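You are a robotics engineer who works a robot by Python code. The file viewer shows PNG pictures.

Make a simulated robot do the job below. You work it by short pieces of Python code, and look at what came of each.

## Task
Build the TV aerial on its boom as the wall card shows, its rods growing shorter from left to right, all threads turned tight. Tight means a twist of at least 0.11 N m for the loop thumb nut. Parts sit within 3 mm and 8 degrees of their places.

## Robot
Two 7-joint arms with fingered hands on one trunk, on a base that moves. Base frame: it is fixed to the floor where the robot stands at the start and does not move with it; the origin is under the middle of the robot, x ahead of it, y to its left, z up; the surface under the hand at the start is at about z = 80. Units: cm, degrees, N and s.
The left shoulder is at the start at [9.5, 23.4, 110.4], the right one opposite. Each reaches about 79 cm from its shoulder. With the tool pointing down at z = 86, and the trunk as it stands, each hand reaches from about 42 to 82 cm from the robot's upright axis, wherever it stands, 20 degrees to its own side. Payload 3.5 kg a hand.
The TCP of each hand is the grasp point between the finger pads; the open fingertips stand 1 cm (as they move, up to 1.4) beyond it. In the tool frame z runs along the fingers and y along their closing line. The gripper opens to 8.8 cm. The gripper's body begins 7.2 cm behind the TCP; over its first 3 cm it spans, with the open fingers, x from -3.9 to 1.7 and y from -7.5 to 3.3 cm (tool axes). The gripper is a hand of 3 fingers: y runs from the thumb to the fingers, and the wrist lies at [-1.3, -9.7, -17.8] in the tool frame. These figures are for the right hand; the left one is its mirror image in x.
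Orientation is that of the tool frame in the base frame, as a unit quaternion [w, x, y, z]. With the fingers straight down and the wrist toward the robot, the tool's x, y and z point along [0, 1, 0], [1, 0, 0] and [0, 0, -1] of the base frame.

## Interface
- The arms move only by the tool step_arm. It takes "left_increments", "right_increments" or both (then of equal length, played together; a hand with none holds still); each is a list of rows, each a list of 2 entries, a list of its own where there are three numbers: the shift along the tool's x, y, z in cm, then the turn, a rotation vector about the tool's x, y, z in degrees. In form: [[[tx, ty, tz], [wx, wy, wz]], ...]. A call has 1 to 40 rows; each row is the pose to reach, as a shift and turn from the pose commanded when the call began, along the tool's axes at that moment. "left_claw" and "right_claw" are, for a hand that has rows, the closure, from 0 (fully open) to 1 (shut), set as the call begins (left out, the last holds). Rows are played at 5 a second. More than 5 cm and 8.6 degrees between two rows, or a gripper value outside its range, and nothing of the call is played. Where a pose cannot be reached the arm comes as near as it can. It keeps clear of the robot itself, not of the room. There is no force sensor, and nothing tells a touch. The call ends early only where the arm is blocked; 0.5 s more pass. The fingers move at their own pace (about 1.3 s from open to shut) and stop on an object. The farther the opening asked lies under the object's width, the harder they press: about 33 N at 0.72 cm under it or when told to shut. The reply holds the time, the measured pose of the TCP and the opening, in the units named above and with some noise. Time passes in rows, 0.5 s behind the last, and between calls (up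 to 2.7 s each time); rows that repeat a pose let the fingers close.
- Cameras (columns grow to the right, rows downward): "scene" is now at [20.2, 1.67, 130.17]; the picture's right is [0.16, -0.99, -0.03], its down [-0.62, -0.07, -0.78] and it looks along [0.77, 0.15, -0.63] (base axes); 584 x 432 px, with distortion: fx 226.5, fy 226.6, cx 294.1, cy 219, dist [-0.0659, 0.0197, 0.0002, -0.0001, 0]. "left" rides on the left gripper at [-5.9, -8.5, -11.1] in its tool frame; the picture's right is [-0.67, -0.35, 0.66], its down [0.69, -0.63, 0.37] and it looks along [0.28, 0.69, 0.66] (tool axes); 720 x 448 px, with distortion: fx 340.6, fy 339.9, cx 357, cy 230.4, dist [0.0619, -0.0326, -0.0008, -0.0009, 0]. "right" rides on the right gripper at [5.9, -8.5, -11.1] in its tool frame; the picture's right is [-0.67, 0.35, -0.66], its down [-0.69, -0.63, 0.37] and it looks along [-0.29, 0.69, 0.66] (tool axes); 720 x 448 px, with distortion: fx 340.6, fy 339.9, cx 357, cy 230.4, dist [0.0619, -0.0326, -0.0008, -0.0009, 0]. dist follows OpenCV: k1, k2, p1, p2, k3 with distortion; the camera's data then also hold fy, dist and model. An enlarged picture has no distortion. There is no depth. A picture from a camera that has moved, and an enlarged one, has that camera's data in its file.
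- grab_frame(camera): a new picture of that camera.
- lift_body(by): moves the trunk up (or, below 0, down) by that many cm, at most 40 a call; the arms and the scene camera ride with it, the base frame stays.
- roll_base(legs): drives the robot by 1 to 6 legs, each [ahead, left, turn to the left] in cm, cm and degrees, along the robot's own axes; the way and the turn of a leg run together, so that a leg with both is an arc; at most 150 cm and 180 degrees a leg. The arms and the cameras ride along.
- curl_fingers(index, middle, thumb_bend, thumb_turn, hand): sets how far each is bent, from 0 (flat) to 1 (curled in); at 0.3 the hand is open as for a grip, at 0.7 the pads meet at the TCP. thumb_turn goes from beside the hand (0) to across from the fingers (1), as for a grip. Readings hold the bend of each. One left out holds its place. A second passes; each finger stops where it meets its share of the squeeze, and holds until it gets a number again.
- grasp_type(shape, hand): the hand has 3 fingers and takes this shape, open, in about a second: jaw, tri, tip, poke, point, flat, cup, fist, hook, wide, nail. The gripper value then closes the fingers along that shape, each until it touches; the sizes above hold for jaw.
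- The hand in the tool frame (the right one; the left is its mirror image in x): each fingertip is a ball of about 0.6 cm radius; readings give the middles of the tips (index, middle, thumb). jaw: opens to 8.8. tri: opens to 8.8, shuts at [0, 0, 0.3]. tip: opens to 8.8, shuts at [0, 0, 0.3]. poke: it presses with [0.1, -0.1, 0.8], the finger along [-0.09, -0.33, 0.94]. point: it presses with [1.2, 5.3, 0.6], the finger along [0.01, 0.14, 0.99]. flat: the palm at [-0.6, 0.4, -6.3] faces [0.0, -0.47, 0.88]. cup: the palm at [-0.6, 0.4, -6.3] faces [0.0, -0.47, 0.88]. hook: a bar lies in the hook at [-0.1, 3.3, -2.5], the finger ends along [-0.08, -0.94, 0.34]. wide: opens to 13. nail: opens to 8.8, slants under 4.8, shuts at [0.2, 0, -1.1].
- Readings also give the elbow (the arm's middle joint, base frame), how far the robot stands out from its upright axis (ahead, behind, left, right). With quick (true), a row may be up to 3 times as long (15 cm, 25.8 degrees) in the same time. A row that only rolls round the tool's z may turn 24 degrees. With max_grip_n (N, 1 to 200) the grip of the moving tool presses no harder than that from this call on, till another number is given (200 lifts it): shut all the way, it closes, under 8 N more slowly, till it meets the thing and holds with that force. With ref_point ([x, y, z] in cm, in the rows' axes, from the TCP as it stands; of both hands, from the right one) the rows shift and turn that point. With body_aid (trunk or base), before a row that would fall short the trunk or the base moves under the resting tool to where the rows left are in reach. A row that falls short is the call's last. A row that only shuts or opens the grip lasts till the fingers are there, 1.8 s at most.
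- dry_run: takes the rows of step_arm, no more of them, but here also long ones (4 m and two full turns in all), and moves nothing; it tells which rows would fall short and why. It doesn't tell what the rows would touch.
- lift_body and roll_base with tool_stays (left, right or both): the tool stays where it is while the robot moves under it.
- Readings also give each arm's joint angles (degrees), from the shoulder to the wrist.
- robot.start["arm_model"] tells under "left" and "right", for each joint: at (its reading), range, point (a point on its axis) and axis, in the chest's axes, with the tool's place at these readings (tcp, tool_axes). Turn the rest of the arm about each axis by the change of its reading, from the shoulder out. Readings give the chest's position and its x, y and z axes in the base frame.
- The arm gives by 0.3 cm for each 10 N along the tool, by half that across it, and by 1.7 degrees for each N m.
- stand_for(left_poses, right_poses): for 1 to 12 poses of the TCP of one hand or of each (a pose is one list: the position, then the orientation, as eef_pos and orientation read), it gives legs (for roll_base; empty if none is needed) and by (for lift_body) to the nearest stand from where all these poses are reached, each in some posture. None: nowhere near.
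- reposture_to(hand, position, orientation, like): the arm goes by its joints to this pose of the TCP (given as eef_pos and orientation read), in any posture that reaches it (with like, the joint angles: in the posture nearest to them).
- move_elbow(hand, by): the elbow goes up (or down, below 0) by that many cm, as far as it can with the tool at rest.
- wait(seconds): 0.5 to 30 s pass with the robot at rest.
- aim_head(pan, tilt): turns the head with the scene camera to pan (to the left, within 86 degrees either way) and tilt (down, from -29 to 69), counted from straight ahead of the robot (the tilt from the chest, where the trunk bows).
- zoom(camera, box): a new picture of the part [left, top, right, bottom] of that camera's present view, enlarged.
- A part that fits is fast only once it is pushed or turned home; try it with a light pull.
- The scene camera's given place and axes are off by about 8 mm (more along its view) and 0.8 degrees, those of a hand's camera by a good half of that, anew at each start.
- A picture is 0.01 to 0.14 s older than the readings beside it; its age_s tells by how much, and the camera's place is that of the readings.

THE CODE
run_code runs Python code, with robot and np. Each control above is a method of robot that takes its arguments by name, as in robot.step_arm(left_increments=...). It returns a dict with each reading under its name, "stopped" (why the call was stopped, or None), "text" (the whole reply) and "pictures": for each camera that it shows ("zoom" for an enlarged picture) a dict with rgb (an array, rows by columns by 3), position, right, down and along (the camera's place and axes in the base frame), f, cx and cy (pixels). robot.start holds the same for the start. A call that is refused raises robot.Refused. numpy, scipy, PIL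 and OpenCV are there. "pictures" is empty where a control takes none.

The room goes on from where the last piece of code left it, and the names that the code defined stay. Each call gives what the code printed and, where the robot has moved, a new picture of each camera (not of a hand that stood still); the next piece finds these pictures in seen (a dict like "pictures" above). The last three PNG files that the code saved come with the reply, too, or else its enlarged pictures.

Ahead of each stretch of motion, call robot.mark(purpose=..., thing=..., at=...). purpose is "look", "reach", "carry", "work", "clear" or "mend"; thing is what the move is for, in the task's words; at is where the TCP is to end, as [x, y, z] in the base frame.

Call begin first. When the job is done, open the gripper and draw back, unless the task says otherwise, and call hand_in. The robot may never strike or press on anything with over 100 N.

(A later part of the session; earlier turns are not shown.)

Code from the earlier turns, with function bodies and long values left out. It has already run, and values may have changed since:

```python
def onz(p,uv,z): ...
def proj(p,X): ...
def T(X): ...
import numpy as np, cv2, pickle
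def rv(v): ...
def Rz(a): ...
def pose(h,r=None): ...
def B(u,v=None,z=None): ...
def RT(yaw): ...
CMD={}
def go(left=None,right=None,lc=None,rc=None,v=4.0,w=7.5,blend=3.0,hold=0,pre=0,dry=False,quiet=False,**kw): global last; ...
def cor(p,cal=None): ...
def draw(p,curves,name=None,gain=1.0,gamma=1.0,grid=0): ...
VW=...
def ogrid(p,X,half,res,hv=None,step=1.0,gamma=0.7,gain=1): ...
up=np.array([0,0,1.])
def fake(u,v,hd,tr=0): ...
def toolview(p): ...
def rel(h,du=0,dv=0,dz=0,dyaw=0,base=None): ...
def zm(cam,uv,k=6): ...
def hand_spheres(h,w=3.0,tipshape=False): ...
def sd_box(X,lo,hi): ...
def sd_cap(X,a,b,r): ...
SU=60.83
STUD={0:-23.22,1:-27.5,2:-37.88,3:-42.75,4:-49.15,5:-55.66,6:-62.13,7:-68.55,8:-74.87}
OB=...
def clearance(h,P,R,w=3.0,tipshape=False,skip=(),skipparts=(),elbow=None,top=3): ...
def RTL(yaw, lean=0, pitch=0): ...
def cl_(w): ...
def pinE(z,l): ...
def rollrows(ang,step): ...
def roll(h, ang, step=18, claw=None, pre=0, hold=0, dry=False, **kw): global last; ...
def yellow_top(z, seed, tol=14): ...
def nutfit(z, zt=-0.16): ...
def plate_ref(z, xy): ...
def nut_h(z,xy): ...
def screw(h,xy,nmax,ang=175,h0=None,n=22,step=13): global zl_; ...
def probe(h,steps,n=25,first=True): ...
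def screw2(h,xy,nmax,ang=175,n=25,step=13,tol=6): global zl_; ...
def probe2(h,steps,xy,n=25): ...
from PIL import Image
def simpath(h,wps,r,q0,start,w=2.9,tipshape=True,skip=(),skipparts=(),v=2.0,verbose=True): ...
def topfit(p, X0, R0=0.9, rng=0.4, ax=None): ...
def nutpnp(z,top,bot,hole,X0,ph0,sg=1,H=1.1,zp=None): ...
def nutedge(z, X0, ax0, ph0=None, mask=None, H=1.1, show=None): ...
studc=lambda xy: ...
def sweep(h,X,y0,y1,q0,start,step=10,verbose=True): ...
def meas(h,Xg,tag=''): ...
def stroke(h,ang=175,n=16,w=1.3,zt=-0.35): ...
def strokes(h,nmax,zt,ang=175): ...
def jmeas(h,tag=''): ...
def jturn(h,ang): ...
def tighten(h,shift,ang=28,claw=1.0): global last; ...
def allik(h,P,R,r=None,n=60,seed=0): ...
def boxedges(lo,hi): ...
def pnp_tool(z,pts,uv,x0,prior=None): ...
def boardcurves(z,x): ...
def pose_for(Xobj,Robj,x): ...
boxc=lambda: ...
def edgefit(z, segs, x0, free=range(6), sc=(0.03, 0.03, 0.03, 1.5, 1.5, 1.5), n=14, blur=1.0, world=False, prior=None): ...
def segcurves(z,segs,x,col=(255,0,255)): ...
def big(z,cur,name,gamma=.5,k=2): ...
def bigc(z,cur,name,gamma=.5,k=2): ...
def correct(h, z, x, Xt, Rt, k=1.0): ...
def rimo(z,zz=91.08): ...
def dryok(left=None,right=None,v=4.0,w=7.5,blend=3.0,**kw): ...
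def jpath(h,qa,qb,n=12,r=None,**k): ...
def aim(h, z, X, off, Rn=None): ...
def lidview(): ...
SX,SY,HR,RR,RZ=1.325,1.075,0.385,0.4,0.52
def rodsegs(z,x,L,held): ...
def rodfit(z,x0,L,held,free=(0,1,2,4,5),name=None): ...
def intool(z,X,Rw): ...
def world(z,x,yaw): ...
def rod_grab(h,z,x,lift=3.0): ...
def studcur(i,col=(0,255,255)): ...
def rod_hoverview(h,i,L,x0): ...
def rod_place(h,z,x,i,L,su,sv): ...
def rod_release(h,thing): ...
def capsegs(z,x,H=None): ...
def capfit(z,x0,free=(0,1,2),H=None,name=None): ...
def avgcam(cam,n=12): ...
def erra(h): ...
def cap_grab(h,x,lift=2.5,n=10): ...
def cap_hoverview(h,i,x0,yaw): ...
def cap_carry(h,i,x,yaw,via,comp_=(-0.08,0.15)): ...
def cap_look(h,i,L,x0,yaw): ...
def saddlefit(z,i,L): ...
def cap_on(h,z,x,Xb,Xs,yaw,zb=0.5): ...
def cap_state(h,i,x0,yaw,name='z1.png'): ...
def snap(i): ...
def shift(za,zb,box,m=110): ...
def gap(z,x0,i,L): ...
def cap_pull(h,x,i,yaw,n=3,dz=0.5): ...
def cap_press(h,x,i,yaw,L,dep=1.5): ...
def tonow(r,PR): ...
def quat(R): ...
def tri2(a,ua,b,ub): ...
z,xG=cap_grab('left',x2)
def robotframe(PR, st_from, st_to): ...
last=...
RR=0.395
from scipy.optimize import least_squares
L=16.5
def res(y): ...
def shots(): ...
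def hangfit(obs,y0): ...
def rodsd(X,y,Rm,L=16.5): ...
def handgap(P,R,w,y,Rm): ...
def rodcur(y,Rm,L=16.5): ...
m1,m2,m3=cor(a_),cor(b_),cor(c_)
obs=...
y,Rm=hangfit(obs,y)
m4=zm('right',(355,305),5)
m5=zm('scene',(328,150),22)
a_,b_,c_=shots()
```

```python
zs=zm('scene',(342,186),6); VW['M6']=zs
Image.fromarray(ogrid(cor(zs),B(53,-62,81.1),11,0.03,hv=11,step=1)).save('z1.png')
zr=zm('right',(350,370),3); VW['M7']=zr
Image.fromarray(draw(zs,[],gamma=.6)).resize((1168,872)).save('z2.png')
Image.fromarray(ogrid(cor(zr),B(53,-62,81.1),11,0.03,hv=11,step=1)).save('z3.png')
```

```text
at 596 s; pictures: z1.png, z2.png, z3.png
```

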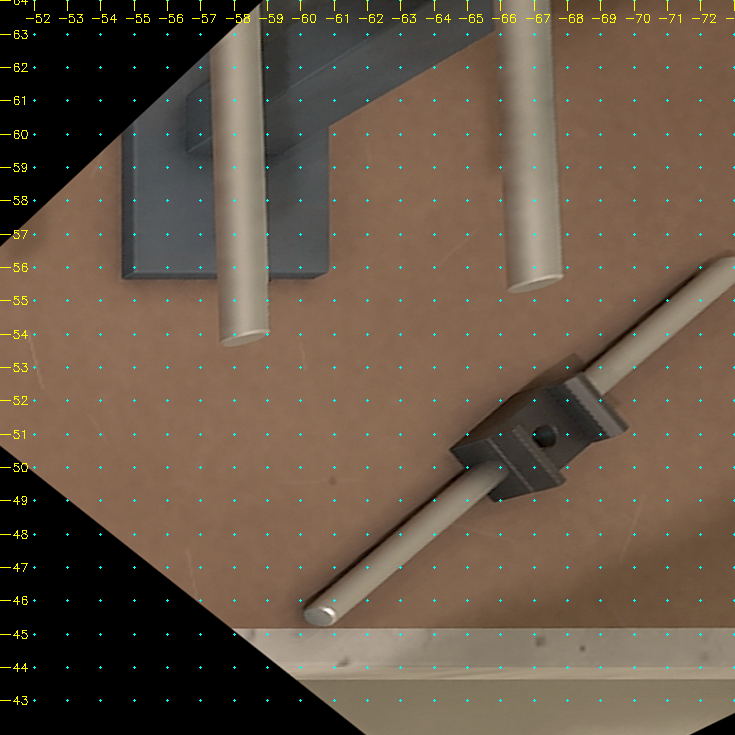

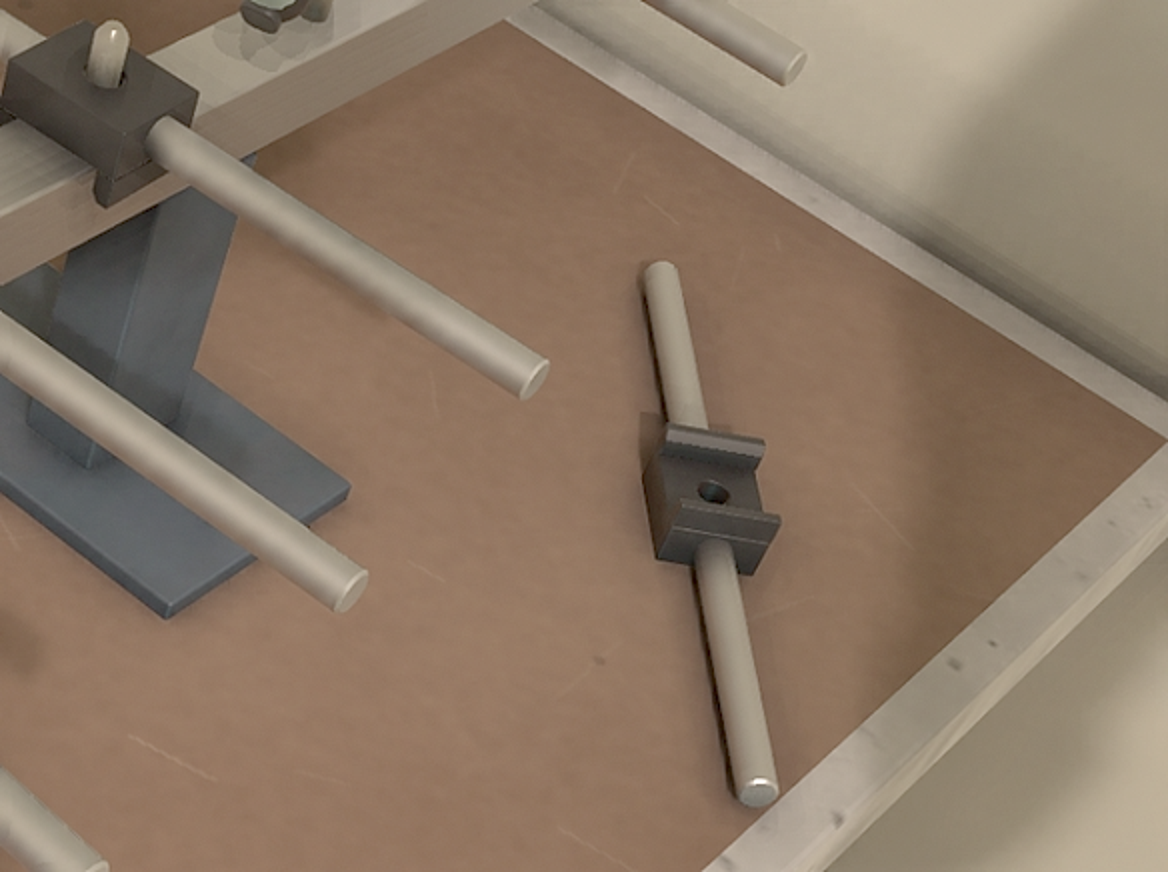

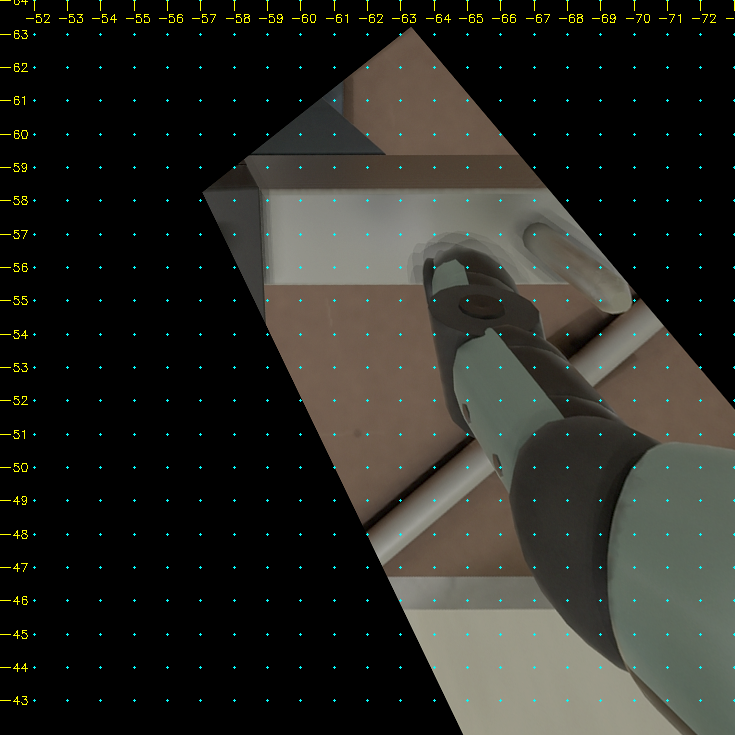

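```python
m6=cor(zs)
ea=onz(m6,(759/2,791/2),80.52); eb=onz(m6,(659/2,270/2),80.52); hc=onz(m6,(713/2,493/2),81.0)
print(T(ea),T(eb),np.linalg.norm(ea-eb),T(hc),np.degrees(np.arctan2(*(T(eb-ea)[[1,0]]))))
print('scene check s5 tip',T(onz(m6,(111/2,27/2),90.9)),'s5 end',T(onz(m6,(535/2,380/2),89.37)),'s7 end',T(onz(m6,(796/2,68/2),89.37)))
print(T(pose('right')[0]),last['right_joint angles'],T(last['right_elbow']))
YF=40.0
for lean in (10,15,20,25):
    Rf=RTL(YF,lean); Pf=B(51.1,-67.2,80.8)-Rf@np.array([0,0,0.25])
    print(lean,clearance('right',Pf,Rf,3.4,False,top=5))
    print('  ',allik('right',Pf,Rf,n=14)[:4])
```

```text
[ 45.66 -61.28  80.52] [ 56.36 -73.81  80.52] 16.479007819467828 [ 50.94 -67.44  81.  ] -49.507018022570385
scene check s5 tip [ 60.67 -55.57  90.9 ] s5 end [ 51.25 -56.21  89.37] s7 end [ 53.74 -68.85  89.37]
[ 60.64 -62.55  90.64] [139.2, 75.6, -114.6, 92.6, -134.9, 113.5, -108.5] [ 31.41 -58.46 112.69]
10 [(0.06, 'table', 'indextip'), (1.08, 'rod7', 'palm'), (3.73, 'rightwall', 'wrist'), (3.89, 'footR', 'index'), (5.54, 'boom', 'middle')]
   [(51, [26, 96, -4, 92, -79, 70, 100], [15.0, -64.0, 99.0]), (41, [44, 106, -31, 93, -63, 60, 96], [15.0, -64.0, 104.0]), (41, [38, 60, 24, 93, 123, -120, -12], [21.0, -61.0, 83.0]), (39, [92, 108, -84, 95, -58, 57, 94], [16.0, -63.0, 105.0])]
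15 [(0.02, 'table', 'indextip'), (1.81, 'rod7', 'palm'), (3.87, 'footR', 'index'), (4.92, 'rightwall', 'wrist'), (5.78, 'boom', 'middle')]
   [(48, [16, 99, 3, 96, -76, 61, 102], [14.0, -64.0, 100.0]), (46, [35, 59, 26, 97, 118, -116, -16], [20.0, -61.0, 82.0]), (37, [92, 110, -84, 99, -59, 50, 95], [15.0, -63.0, 106.0]), (37, [34, 110, -26, 97, -57, 51, 96], [15.0, -63.0, 105.0])]
20 [(-0.02, 'table', 'indextip'), (2.54, 'rod7', 'palm'), (3.84, 'footR', 'index'), (6.0, 'boom', 'middle'), (6.1, 'rightwall', 'wrist')]
   [(45, [2, 102, 14, 99, -73, 52, 103], [13.0, -63.0, 102.0]), (43, [31, 60, 27, 101, 114, -108, -20], [18.0, -61.0, 82.0]), (35, [91, 112, -84, 104, -59, 43, 97], [14.0, -63.0, 106.0]), (32, [25, 115, -22, 101, -47, 39, 91], [15.0, -62.0, 108.0])]
25 [(-0.06, 'table', 'indextip'), (3.26, 'rod7', 'palm'), (3.81, 'footR', 'index'), (6.08, 'rod5', 'palm'), (6.21, 'boom', 'middle')]
   [(41, [-5, 99, 22, 103, -80, 48, 107], [11.0, -63.0, 101.0]), (39, [24, 65, 25, 105, 110, -94, -27], [15.0, -62.0, 84.0]), (33, [90, 114, -85, 108, -61, 36, 99], [13.0, -62.0, 106.0]), (30, [111, 114, -105, 107, 134, -37, -61], [13.0, -62.0, 106.0])]
at 596 s; pictures: none, as the robot has not moved
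```

```python
yaw=-55
z=zm('left',(378,305),5); xG,s=capfit(z,xG,free=(0,1,2,3,4)); print(xG,s)
Ph,Rh=pose_for(B(SU,STUD[0],92.75),RT(yaw),np.r_[xG[:3],xG[3:5]*0.7,0])
Rp=RT(yaw); Pp=B(SU,STUD[0],91.15)-Rp@np.array([0,1.85,0.95]); print(clearance('left',Pp,Rp,2.4,True,skip=('studs',),top=4))
wl=[(Ph+B(0,2,3.5),Rh),(Ph,Rh)]; wr=[rel('right',dz=6.5)]
n,t=dryok(left=wl+[(Ph-up*2.5,Rh)],right=wr); print(t)
if t.startswith('every'):
    robot.mark(purpose='carry',thing='red cap',at=[float(v) for v in Ph-up*1.6])
    go(left=wl,right=wr,v=2.5,blend=1.5)
    z,x,Xb,Xs=cap_look('left',0,30,xG,yaw)
```

```text
[ 0.05  0.06 -0.3   2.65 -0.7   0.  ] 10.38540923815277
[(1.3, 'rod1', 'indextip'), (2.3, 'boom', 'indextip'), (2.81, 'nutA', 'indextip'), (3.0, 'loop', 'indextip')]
every row is in reach
t=597.6 stop=None
 left: T=[ 60.75 -23.36  92.53] rot=[ -0.2  -2.  -54.8] w=1.32 q=[122, 58, -69, 123, 103, -86, 87] elb=[ 64.  14. 108.]
 right: T=[ 60.61 -62.43  97.16] rot=[ -1.3   0.8 -90. ] w=3.28 q=[148, 74, -117, 87, -134, 120, -119] elb=[ 31. -57. 115.]
 base T=[13.77 -7.82] hd=-4.0 chest=[ 22.03 -10.27  97.85] cx=[0.9253, -0.0671, -0.3732] travel=[-7.5, 38.0] out=[66.5, 26.5, 41.9, 49.1]
  err left [-0.01 -0.16  0.08] [-0.21  0.12  0.2 ]
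  err right [-0.03 -0.14  0.15] [ 0.14 -0.08 -0.13]
cap [ 0.05  0.07 -0.31  3.08 -0.57  0.  ] 8.9 bottom [ 60.7  -23.13  91.75] tilt [0.7 1.2]
  depth scores [6.  6.5 5.8 5.6 5.6 5.5 5.6 4.8 5.5] dz -0.29
stud [ 60.76 -23.    90.16] 6.5 offset [ 0.06  0.13 -1.59] err [-0.12  0.08  0.27]
at 598 s; pictures: scene, right, left, z1.png
```

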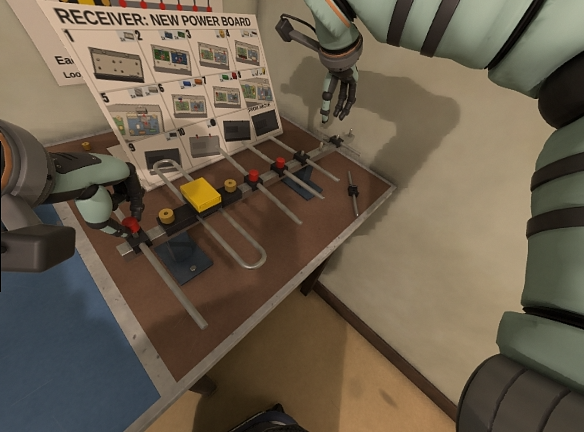

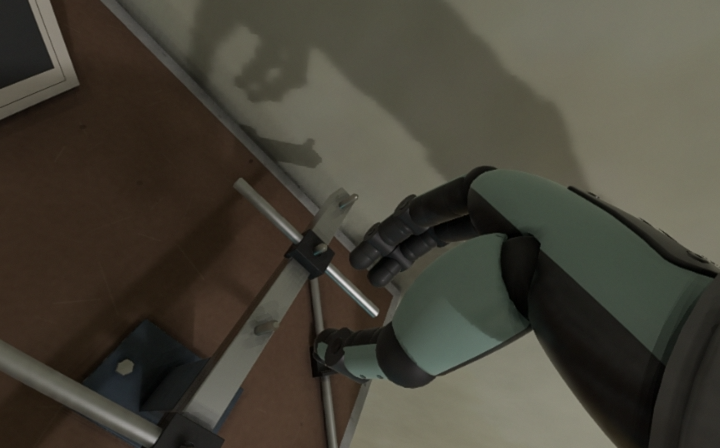

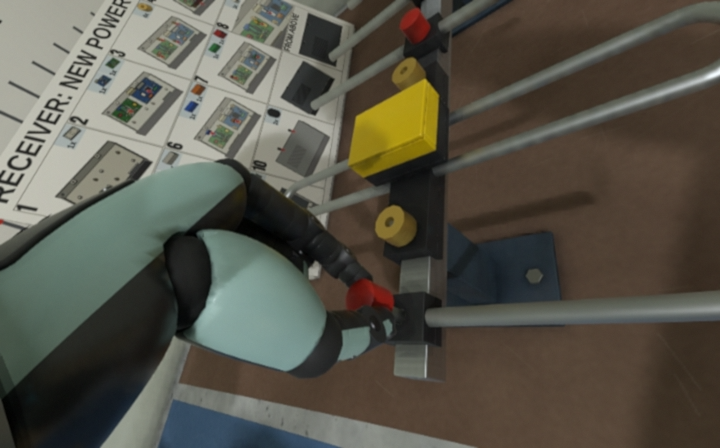

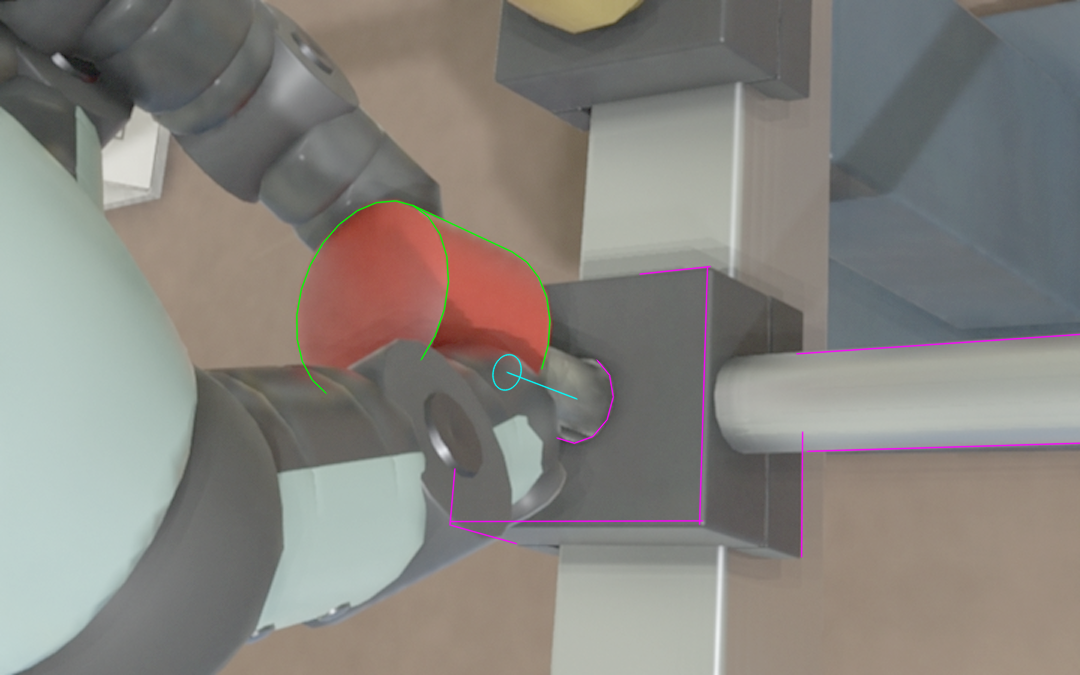

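```python
cap_on('left',z,x,Xb,Xs+B(0,-0.06,0),yaw,zb=0.2)
x,im=cap_state('left',0,x,yaw)
```

```text
cap [ 0.06  0.06 -0.32  3.16 -2.04  0.  ] 9.4 bottom [ 60.85 -23.15  90.14] tilt [-1.2  1.1] err [ 0.   -0.01  0.03] [-0.11  0.01  0.04] [[-0.09, 1.08, 0.29], [0.05, -1.09, 0.16]] 1.36
at 599 s; pictures: scene, left, z1.png
```

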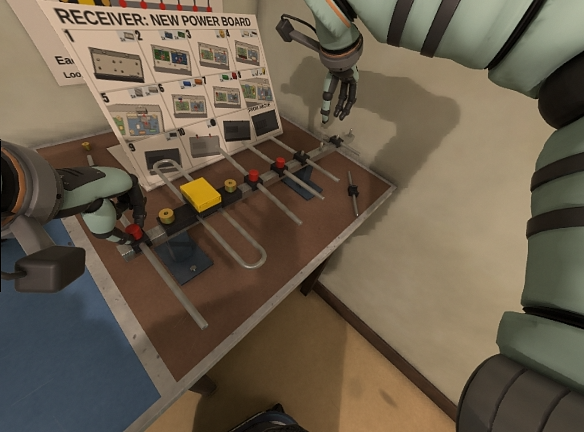

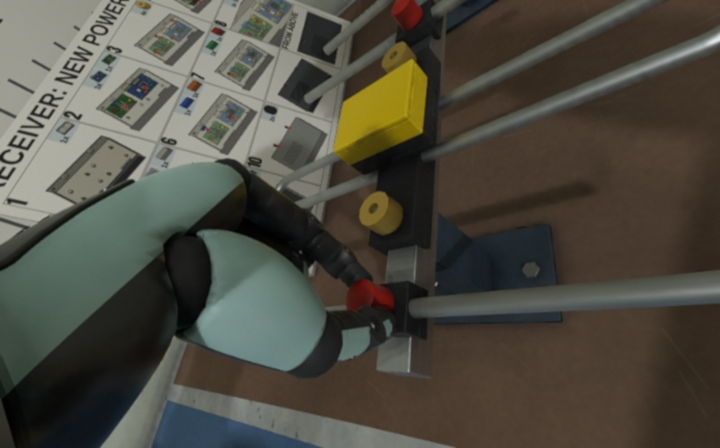

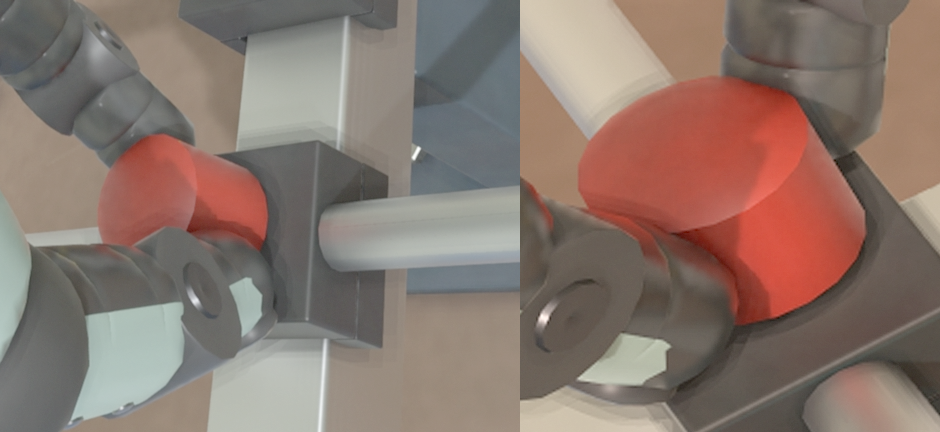

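```python
x=cap_press('left',x,0,yaw,30)
```

```text
press err [ 0.03 -0.06  1.22] [[0.02, 1.74, 0.26], [0.01, -1.8, 0.16]]
cap [ 0.01 -0.11  1.54  3.92 -0.66  0.  ] 9.0 bottom [ 60.75 -23.19  90.08] tilt [0.3 0.8] err [-0.12 -0.07  0.12] [0.   0.02 0.14] [[0.07, 1.86, 0.37], [0.01, -1.8, 0.16]] 2.57
gap 0.11616602043312829
at 604 s; pictures: scene, left, z1.png, z2.png
```

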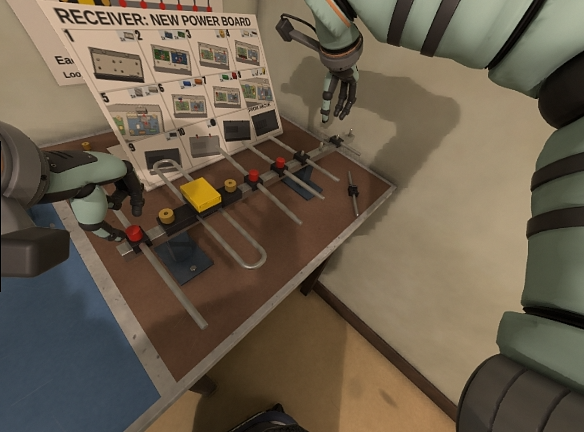

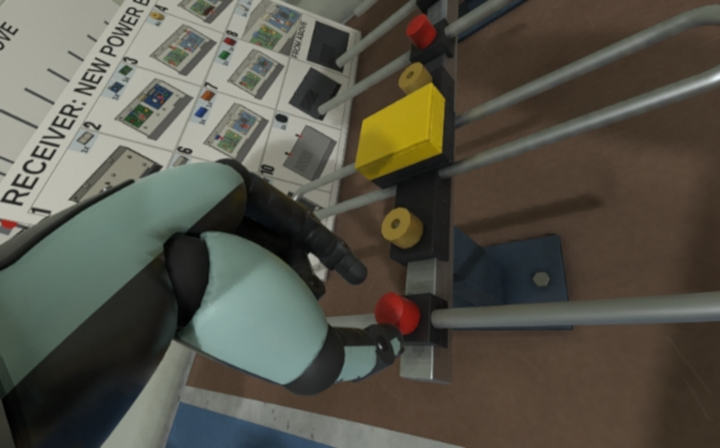

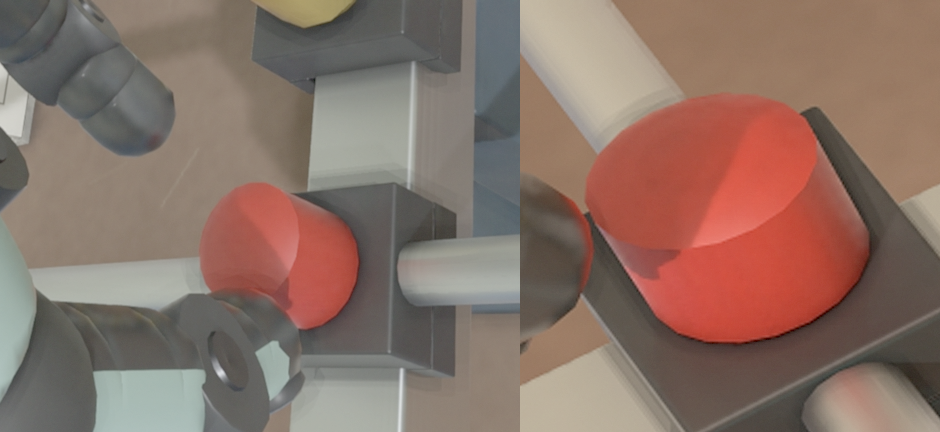

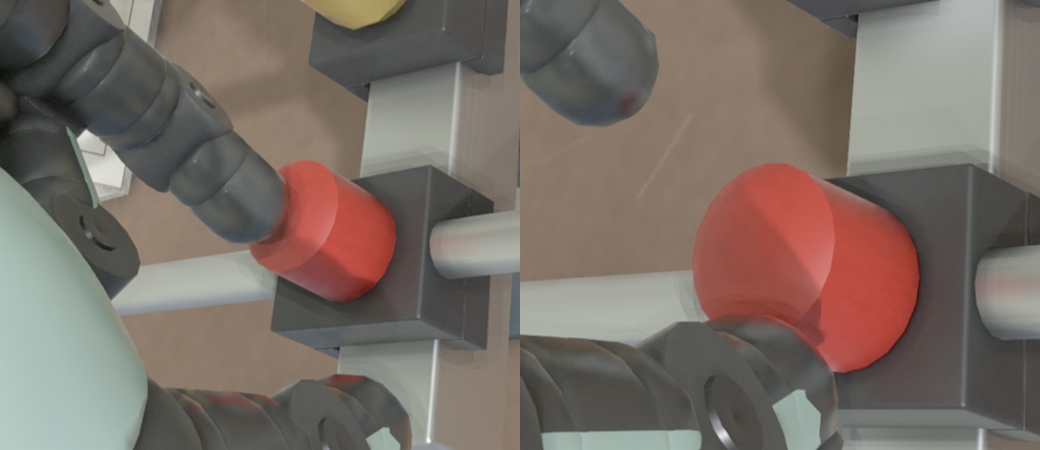

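```python
x,im=cap_pull('left',x,0,yaw)
```

```text
cap [-0.12 -0.19  0.28  4.36 -0.49  0.  ] 9.5 bottom [ 60.85 -23.14  89.98] tilt [0.8 1. ] err [ 0.11 -0.04 -0.1 ] [ 0.08 -0.08 -0.02] [[-0.02, 1.08, 0.26], [0.02, -1.39, 0.2]] 1.5
at 608 s; pictures: scene, left, z1.png
```

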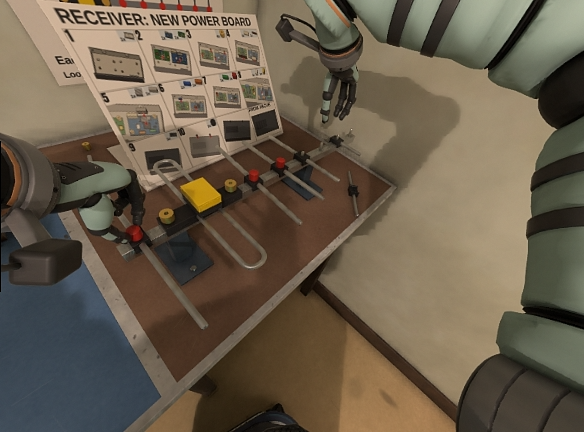

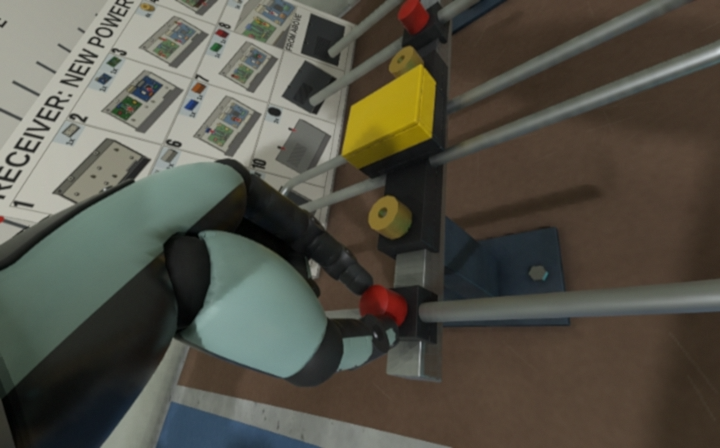

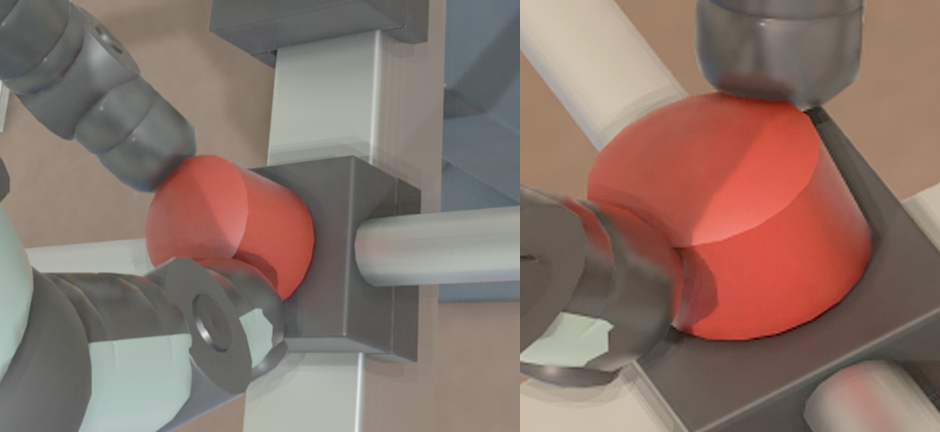

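```python
x_,y_,h_=last['robot x, y, heading']; now=tuple(T([x_,y_,0])[:2])+(h_,)
QST=(14,-10,-22); HST=(14,-4,10)
Rf=RTL(40.5,12,-3); XF=B(51.0,-67.5,80.0); Pf=XF+up*1.06+RT(40.5)@np.array([-0.05,0,0])
hov=(Pf+B(-3,2.5,15.5),Rf)
rQ=fake(*QST,-10); rH=fake(*HST,-10)
pre_=robotframe(hov,QST,now); print(T(pre_[0]))
wr=[(B(62,-56,97.5),RT(-20)),pre_]
desc=[(Pf+B(-2.2,1.8,8),Rf),(Pf+up*2.0,Rf),(Pf,Rf)]
print(dryok(right=wr+[tonow(rQ,p) for p in desc]))
qr=simpath('right',wr,last,last['right_joint angles'],CMD['right'],w=3.4,tipshape=False)
qr=simpath('right',desc,rQ,qr,hov,w=3.4,tipshape=False)
# hand-over frame
def hoframe(yaw,tilt,share):
    R0_=Rz(15+yaw)@np.array([[0,1,0],[0,0,1],[1,0,0.]])   # columns: up, forward, left
    return R0_@rv([0,share,0])@rv([0,0,tilt])
for yaw_,tilt in ((-5,15),(-5,25)):
    R0_=hoframe(yaw_,tilt,5); XH=B(74,-7,99); Rrh=R0_@rv([0,-12,0]); Rlh=R0_@rv([0,180,0]); Plh=XH+R0_[:,0]*3.6+R0_[:,2]*0.5
    print('axes',T(R0_[:,0]),T(R0_[:,1]),T(R0_[:,2]))
    st_=robotframe(hov,QST,HST); print('start',T(st_[0]))
    w2=[(XH,Rrh)]
    q2=simpath('right',w2,rH,qr,st_,w=2.2,tipshape=False)
    l0=robotframe((B(67.6,-5.2,103),RT(-25)),now,HST); print('left start',T(l0[0]))
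    q3=simpath('left',[(Plh+R0_[:,2]*6,Rlh),(Plh,Rlh)],rH,last['left_joint angles'],l0,w=2.2,tipshape=False)
```

```text
[ 63.14 -49.65  96.56]
(26, 'right hand would fall short: row 13, 14, 15, 16, 17, 18, 19, 20, 21, 22, 23, 24, 25, 26 (row 13: joint 7 at its end (1 is at the shoulder); short by 0.3 cm and 3.0 degrees; another posture of the arm reaches the last pose; with bo')
right short 33.3 margin 3 q [167.0, 84.0, -144.0, 122.0, -113.0, 19.0, -169.0] elb [ 24. -59. 116.] []
right short 32.4 margin 3 q [138.0, 66.0, -144.0, 85.0, -161.0, -44.0, -94.0] elb [ 19. -63. 112.] [(0.08, 'table', 'thumbtip', 10), (1.24, 'rod7', 'palm', 9)]
axes [ 0.25 -0.11  0.96] [ 0.96 -0.06 -0.26] [0.09 0.99 0.09]
start [ 72.03 -32.64  96.56]
right short 9.9 margin 3 q [107.0, 66.0, -75.0, 111.0, -132.0, 20.0, -39.0] elb [ 49. -49. 103.] []
left start [ 65.6   11.57 103.  ]
left short 0.0 margin 23 q [107.0, 74.0, -72.0, 112.0, 74.0, -19.0, 137.0] elb [ 53.  37. 104.] []
axes [ 0.41 -0.12  0.9 ] [ 0.91 -0.04 -0.42] [0.09 0.99 0.09]
start [ 72.03 -32.64  96.56]
right short 10.0 margin 3 q [131.0, 66.0, -105.0, 109.0, -118.0, 4.0, -25.0] elb [ 48. -46. 111.] []
left start [ 65.6   11.57 103.  ]
left short 0.0 margin 23 q [112.0, 74.0, -76.0, 109.0, 94.0, -23.0, 130.0] elb [ 53.  36. 106.] []
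at 608 s; pictures: scene
```

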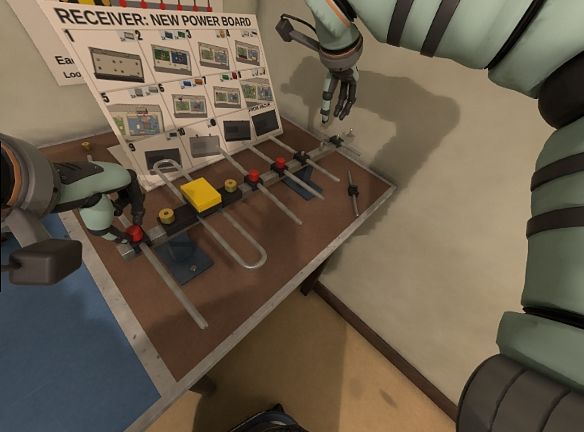

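```python
OB['cap0']=lambda X:sd_cap(X,(SU,STUD[0],89.9),(SU,STUD[0],90.6),0.95)
OB['cap3']=lambda X:sd_cap(X,(SU,STUD[3],89.9),(SU,STUD[3],90.6),0.95)
OB['cap4']=lambda X:sd_cap(X,(SU,STUD[4],89.9),(SU,STUD[4],90.6),0.95)
for yw in (-139.5,-128):
  for lean in (-5,-10,-15,-20,-25):
    for pitch in (0,5):
        Rf=RTL(yw,lean,pitch); Pf=XF+up*1.15
        print(yw,lean,pitch,clearance('right',Pf,Rf,3.4,False,skip=('table',),top=4))
```

```text
-139.5 -5 0 [(1.46, 'rod7', 'palm'), (2.02, 'studs', 'camera'), (2.78, 'boom', 'camera'), (3.02, 'rod5', 'wrist')]
-139.5 -5 5 [(1.58, 'rod7', 'thenar'), (2.11, 'studs', 'camera'), (3.55, 'boom', 'camera'), (4.1, 'rod5', 'wrist')]
-139.5 -10 0 [(1.73, 'studs', 'camera'), (2.19, 'rod7', 'palm'), (2.39, 'rod5', 'wrist'), (3.19, 'boom', 'camera')]
-139.5 -10 5 [(2.2, 'rod7', 'thenar'), (2.78, 'studs', 'camera'), (3.38, 'rod5', 'wrist'), (3.95, 'boom', 'camera')]
-139.5 -15 0 [(1.64, 'studs', 'camera'), (1.74, 'rod5', 'wrist'), (2.91, 'rod7', 'palm'), (3.5, 'boom', 'camera')]
-139.5 -15 5 [(2.63, 'rod5', 'wrist'), (2.77, 'studs', 'camera'), (2.83, 'rod7', 'thenar'), (4.3, 'boom', 'camera')]
-139.5 -20 0 [(1.09, 'rod5', 'wrist'), (1.81, 'studs', 'camera'), (3.41, 'rod4', 'wrist'), (3.53, 'rod7', 'thenar')]
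-139.5 -20 5 [(1.86, 'rod5', 'wrist'), (2.97, 'studs', 'camera'), (3.45, 'rod7', 'thenar'), (4.33, 'footR', 'thumbtip')]
-139.5 -25 0 [(0.37, 'rod5', 'neck'), (2.2, 'studs', 'camera'), (2.21, 'rod4', 'wrist'), (3.97, 'boom', 'camera')]
-139.5 -25 5 [(1.11, 'rod5', 'wrist'), (3.24, 'rod4', 'wrist'), (3.34, 'studs', 'camera'), (4.07, 'rod7', 'thenar')]
-128 -5 0 [(0.78, 'studs', 'camera'), (1.62, 'rod7', 'palm'), (2.75, 'rod5', 'wrist'), (2.78, 'boom', 'camera')]
-128 -5 5 [(1.75, 'rod7', 'palm'), (1.87, 'studs', 'camera'), (3.55, 'boom', 'camera'), (3.84, 'rod5', 'wrist')]
-128 -10 0 [(1.08, 'studs', 'camera'), (2.24, 'rod5', 'wrist'), (2.36, 'rod7', 'palm'), (3.19, 'boom', 'camera')]
-128 -10 5 [(2.19, 'studs', 'camera'), (2.47, 'rod7', 'palm'), (3.24, 'rod5', 'wrist'), (3.99, 'boom', 'camera')]
-128 -15 0 [(1.65, 'studs', 'camera'), (1.69, 'rod5', 'wrist'), (3.09, 'rod7', 'palm'), (3.56, 'boom', 'camera')]
-128 -15 5 [(2.58, 'rod5', 'wrist'), (2.71, 'studs', 'camera'), (3.14, 'rod7', 'thenar'), (4.45, 'boom', 'camera')]
-128 -20 0 [(1.11, 'rod5', 'wrist'), (2.37, 'studs', 'camera'), (3.23, 'rod4', 'wrist'), (3.76, 'rod7', 'palm')]
-128 -20 5 [(1.99, 'rod5', 'wrist'), (3.39, 'studs', 'camera'), (3.76, 'rod7', 'thenar'), (4.48, 'rod4', 'wrist')]
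-128 -25 0 [(0.62, 'rod5', 'wrist'), (2.16, 'rod4', 'wrist'), (3.2, 'studs', 'camera'), (4.24, 'footR', 'thumbtip')]
-128 -25 5 [(1.54, 'rod5', 'wrist'), (3.46, 'rod4', 'wrist'), (4.17, 'studs', 'camera'), (4.37, 'rod7', 'thenar')]
at 608 s; pictures: none, as the robot has not moved
```

```python
YF=-139.5; Rf=RTL(YF,-8,1); xf=RT(YF)[:,0]; yf=RT(YF)[:,1]
Pf=XF+up*1.12+xf*0.25
wr=[(B(54,-64,96),RT(-122)),(Pf+up*11-xf*2.4+yf*0.7,Rf),(Pf+up*5-xf*1.2+yf*0.3,Rf),(Pf+up*2.1-xf*0.4,Rf)]
print(dryok(right=wr+[(Pf,Rf)],v=3))
qr=simpath('right',wr+[(Pf,Rf)],last,last['right_joint angles'],CMD['right'],w=3.4,tipshape=False)
out=[(Pf+up*1.5,Rf),(Pf+up*6-xf*1.8+yf*1.5,Rf),(Pf+up*15-xf*3.5+yf*1.5,Rf),(B(58,-50,100),RT(-80))]
qr=simpath('right',out,last,qr,(Pf,Rf),w=2.2,tipshape=False)
for yaw_,tilt,share in ((-5,20,8),(5,20,8),(-5,30,8)):
    R0_=hoframe(yaw_,tilt,share); XH=B(74,-7,99); Rrh=R0_@rv([0,8,0]); Rlh=R0_@rv([0,180,0]); Plh=XH+R0_[:,0]*3.6+R0_[:,2]*0.5
    print('axes',T(R0_[:,0]),T(R0_[:,1]),T(R0_[:,2]),'right z',T(Rrh[:,2]))
    st_=robotframe(out[-1],now,HST); print('start',T(st_[0]))
    q2=simpath('right',[(XH,Rrh)],rH,qr,st_,w=2.2,tipshape=False)
    q3=simpath('left',[(Plh+R0_[:,2]*6,Rlh),(Plh,Rlh)],rH,last['left_joint angles'],l0,w=2.2,tipshape=False)
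```

```text
(13, 'every row is in reach')
right short 0.0 margin 19 q [126.0, 83.0, -115.0, 97.0, -136.0, 122.0, -66.0] elb [ 29. -62. 108.] [(0.06, 'table', 'middletip', 17), (1.69, 'rod7', 'palm', 17), (2.14, 'studs', 'camera', 17), (2.88, 'rod5', 'wrist', 17)]
right short 0.0 margin 11 q [155.0, 72.0, -110.0, 105.0, -133.0, 128.0, -113.0] elb [ 30. -55. 118.] [(0.6, 'table', 'middletip', 0), (1.71, 'rod7', 'thenar', 0), (2.54, 'studs', 'camera', 0)]
axes [ 0.33 -0.16  0.93] [ 0.94 -0.03 -0.34] [0.09 0.99 0.14] right z [0.13 0.95 0.27]
start [ 67.13 -34.23 100.  ]
right short 0.0 margin 3 q [77.0, 54.0, -45.0, 114.0, -161.0, 27.0, -21.0] elb [ 48. -47.  89.] [(-3.83, 'rod4', 'elbow', 24), (-3.7, 'rodd', 'forearm', 24), (-2.61, 'lidon', 'forearm', 24), (-1.71, 'loop', 'forearm', 24), (-1.52, 'cap0', 'wrist', 24), (-1.1, 'studs', 'wrist', 24), (0.69, 'nutA', 'wrist', 22)]
left short 0.0 margin 23 q [111.0, 74.0, -73.0, 110.0, 88.0, -25.0, 131.0] elb [ 53.  36. 105.] []
axes [ 0.35 -0.1   0.93] [ 0.93  0.13 -0.34] [-0.09  0.99  0.14] right z [-0.04  0.96  0.27]
start [ 67.13 -34.23 100.  ]
right short 0.0 margin 17 q [85.0, 59.0, -56.0, 108.0, -124.0, 7.0, -42.0] elb [ 49. -48.  94.] [(-1.93, 'lidon', 'forearm', 24), (-1.85, 'rod4', 'elbow', 24), (-0.63, 'loop', 'forearm', 24), (-0.13, 'rodd', 'forearm', 24), (0.01, 'cap0', 'wrist', 24), (0.18, 'nutA', 'wrist', 24), (1.4, 'studs', 'wrist', 22)]
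left short 0.0 margin 10 q [106.0, 72.0, -66.0, 116.0, 66.0, -40.0, 162.0] elb [ 54.  36. 104.] []
axes [ 0.49 -0.16  0.86] [ 0.87 -0.01 -0.5 ] [0.09 0.99 0.14] right z [0.15 0.95 0.26]
start [ 67.13 -34.23 100.  ]
right short 0.0 margin 12 q [84.0, 59.0, -52.0, 115.0, -152.0, 27.0, -14.0] elb [ 49. -48.  93.] [(-1.96, 'rod4', 'elbow', 23), (-0.58, 'lidon', 'forearm', 23), (-0.08, 'rodd', 'forearm', 23), (0.25, 'cap0', 'wrist', 23), (0.63, 'loop', 'forearm', 23), (0.68, 'studs', 'wrist', 23), (2.34, 'nutA', 'wrist', 21)]
left short 0.0 margin 23 q [113.0, 72.0, -74.0, 106.0, 103.0, -32.0, 129.0] elb [ 54.  35. 106.] []
at 608 s; pictures: scene
```

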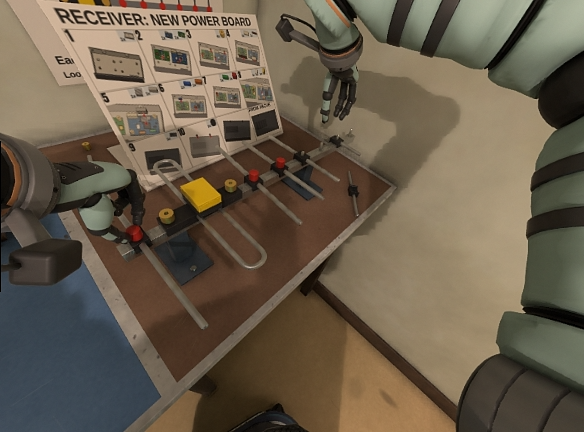

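```python
PL0,RL0=CMD['left']
robot.mark(purpose='clear',thing='red cap',at=[float(v) for v in PL0+up*4])
go(left=[(PL0+up*0.3,RL0)],lc=cl_(3.0),pre=1,quiet=True,max_grip_n=200)
robot.mark(purpose='mend',thing='16.5 cm rod',at=[float(v) for v in Pf])
wl=[(PL0+up*5,RL0),(B(67.6,-5.2,103),RT(-25))]
go(left=wl,right=wr[:3],v=3.0,blend=1.5)
z=zm('right',(300,320),2.0); Image.fromarray(draw(z,[],gamma=.5)).resize((1080,675)).save('z1.png')
zs=zm('scene',(335,165),3); Image.fromarray(draw(zs,[],gamma=.6)).resize((1168,872)).save('z2.png')
```

```text
t=612.2 stop=None
 left: T=[ 67.53  -5.28 103.01] rot=[ -0.3   0.1 -25.2] w=3.13 q=[134, 88, -70, 122, 129, -105, 93] elb=[ 56.  27. 112.]
 right: T=[ 50.43 -67.22  85.96] rot=[   7.1   -7.7 -139.1] w=3.29 q=[137, 86, -120, 99, -138, 130, -73] elb=[ 27. -61. 110.]
 base T=[13.77 -7.82] hd=-4.0 chest=[ 22.02 -10.3   97.87] cx=[0.9256, -0.0673, -0.3726] travel=[-7.5, 38.0] out=[64.5, 26.5, 53.0, 54.2]
  err left [-0.07 -0.08  0.01] [-0.31  0.19 -0.23]
  err right [ 0.27 -0.25 -0.16] [0.05 0.01 0.03]
at 612 s; pictures: scene, right, left, z1.png, z2.png
```

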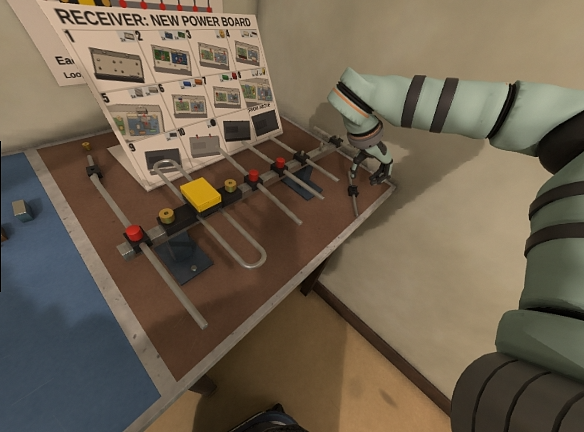

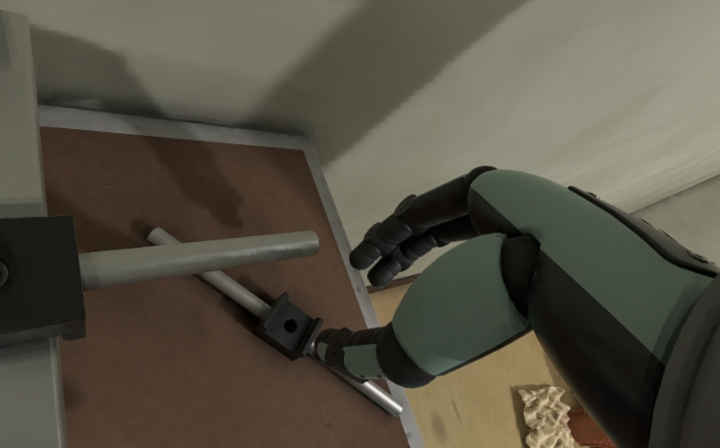

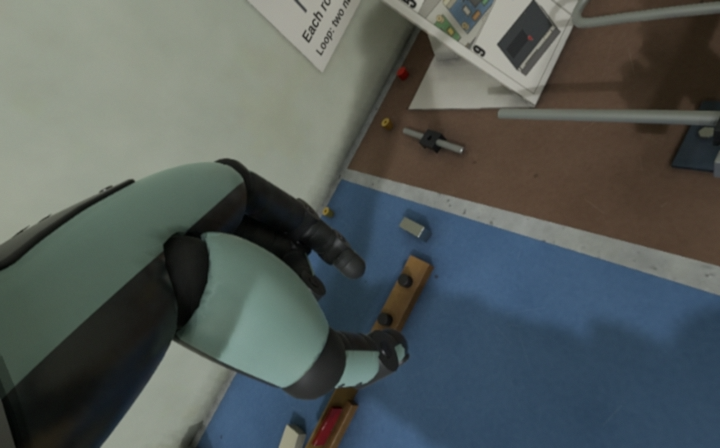

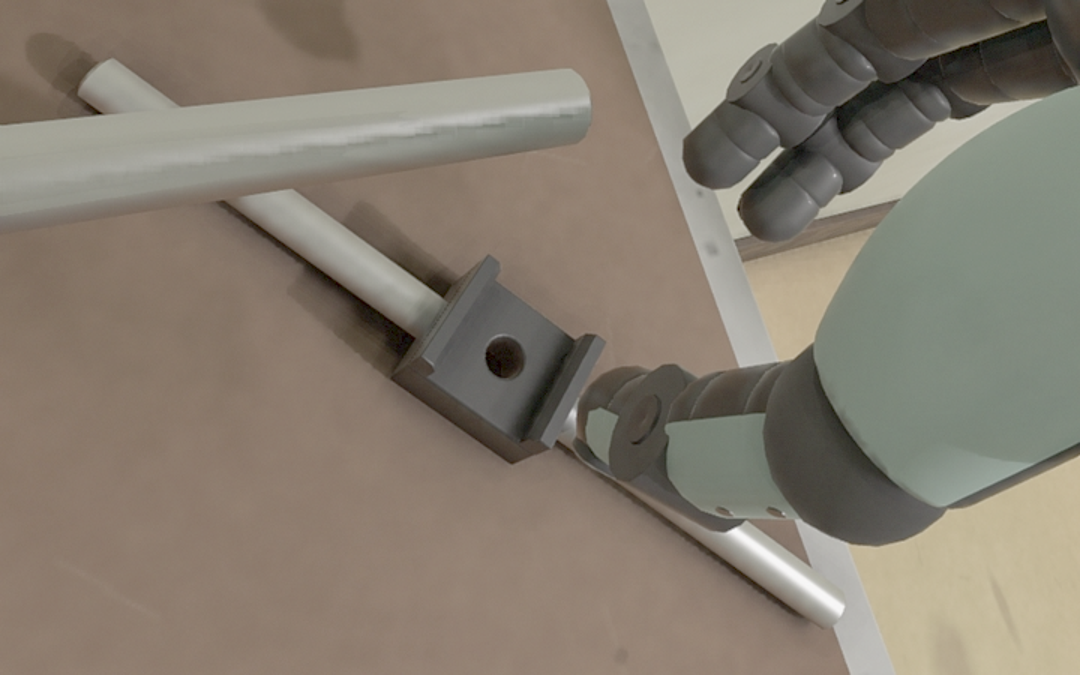

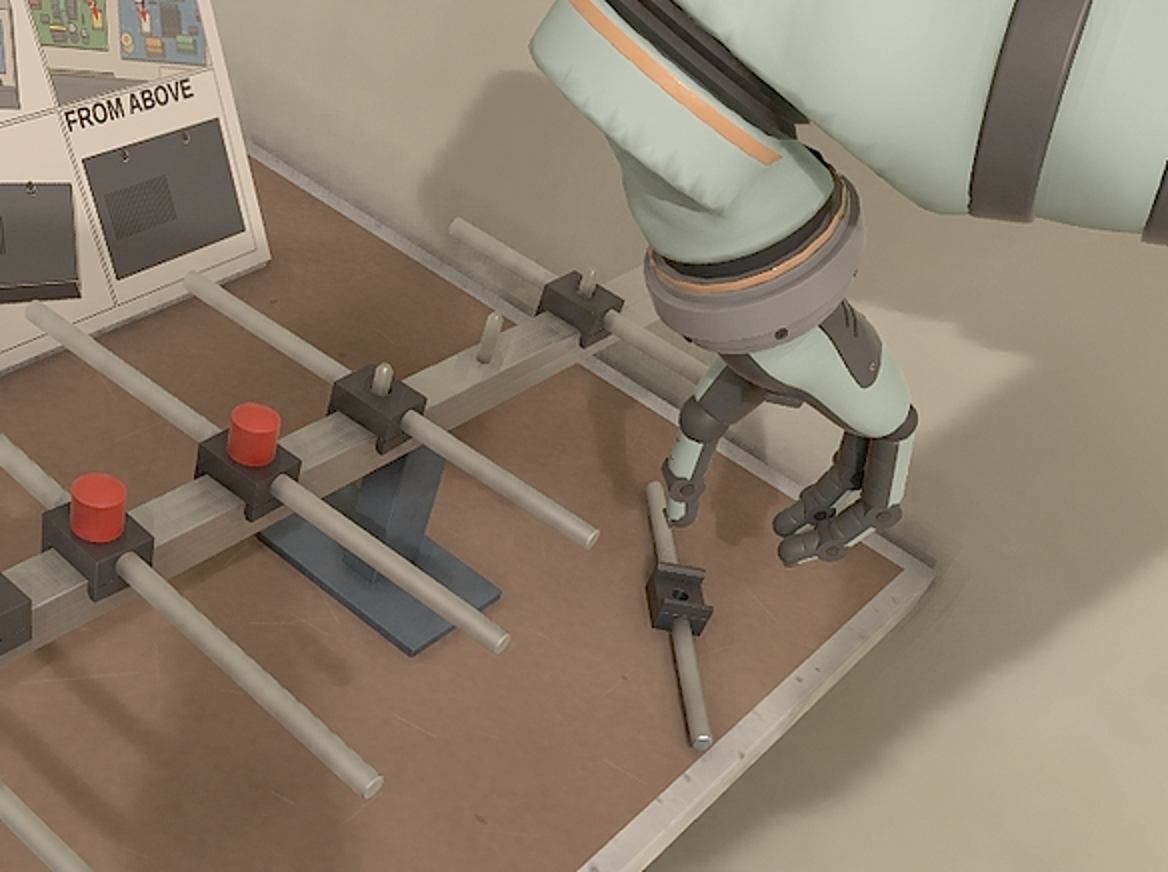

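```python
def pnp(z,obs,x0,free=(0,1,2,3,4,5),k=1.5):
    c=toolview(z); free=list(free)
    def mk(d): x=np.array(x0,float); x[free]+=d; return x
    def res(d):
        x=mk(d); return (proj(c,x[:3]+np.array([o[0] for o in obs],float)@rv(x[3:]).T)-np.array([o[1] for o in obs])/k).ravel()
    o_=least_squares(res,np.zeros(len(free))); return mk(o_.x),res(o_.x)
# model in a frame aligned with the tool: origin = saddle's top face (now on the table), z down; the skirts point to -z
SI=0.97
def udsegs(z,x,L=16.5,held=False):
    c=toolview(z); Rm=rv(x[3:]); o=Rm.T@(c['position']-x[:3]); d=np.array([0,o[1],o[2]+RZ]); D=np.linalg.norm(d); d/=D; n=np.array([0,-d[2],d[1]]); S=[]
    for sg in (1,-1):
        off=np.array([0,0,-RZ])+sg*n*RR*np.sqrt(1-(RR/D)**2)+d*RR*RR/D; S.append((off+[SX+0.6,0,0],off+[4.0 if not held else 7.0,0,0]))
    a=np.linspace(0,2*np.pi,13); h=np.c_[HR*np.cos(a),HR*np.sin(a),0*a-1.0]; S+=[(h[i],h[i+1]) for i in range(12)]
    S+=[((SX,SY,-1.6),(SX,-SY,-1.6)),((SI,SY,-1.6),(SI,-SY,-1.6)),((-SX,SY,-1.6),(-SX,0 if held else -SY,-1.6)),((-SI,SY,-1.6),(-SI,0 if held else -SY,-1.6)),((SX,SY,-0.9),(SX,SY,-1.6)),((SX,-SY,0),(0.5 if held else -SX,-SY,0)),((0.8,SY,-1),(-0.8,SY,-1)),((SX,-SY,0),(SX,-SY,-1.6))]
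    return S
obs=[((0,0,-1),(505,357)),((8.25,0,-RZ),(95,78)),((-8.25,0,-RZ),(832,612)),((SX,SY,-1.6),(490,255)),((SX,-SY,-1.6),(421,361)),((-SX,SY,-1.6),(605,339)),((-SX,-SY,-1.6),(554,444)),((SX,-SY,0),(391,378)),((-SX,-SY,0),(512,464))]
x0=intool(z,XF,RT(YF)); x,rs=pnp(z,obs,x0,free=(0,1,2,5)); print(x0,x,rs.round(1))
x,s=edgefit(z,udsegs(z,x),x,free=(0,1,2,5),n=8); print(x,s,world(z,x,YF))
bigc(z,segcurves(z,udsegs(z,x),x),'z1.png',gamma=.5,k=1.5)
VW['LR']=zm('left',(420,120),3.2)
```

```text
[-0.11 -0.04  5.87 -1.   -8.05  0.07] [-0.16 -0.28  6.17 -1.   -8.05 -0.02] [ 0.1  0.4  0.2 -0.8  0.7 -2.2 -0.4  0.3  1.3 -3.4  0.6  2.1 -1.9  2.1 -0.4  1.1 -0.2  0.5]
[-0.13 -0.31  6.12 -1.   -8.05  0.01] 11.375186466674679 (array([ 51.22, -67.34,  79.76]), array([-0.  ,  0.  ,  0.06]))
at 612 s; pictures: z1.png
```

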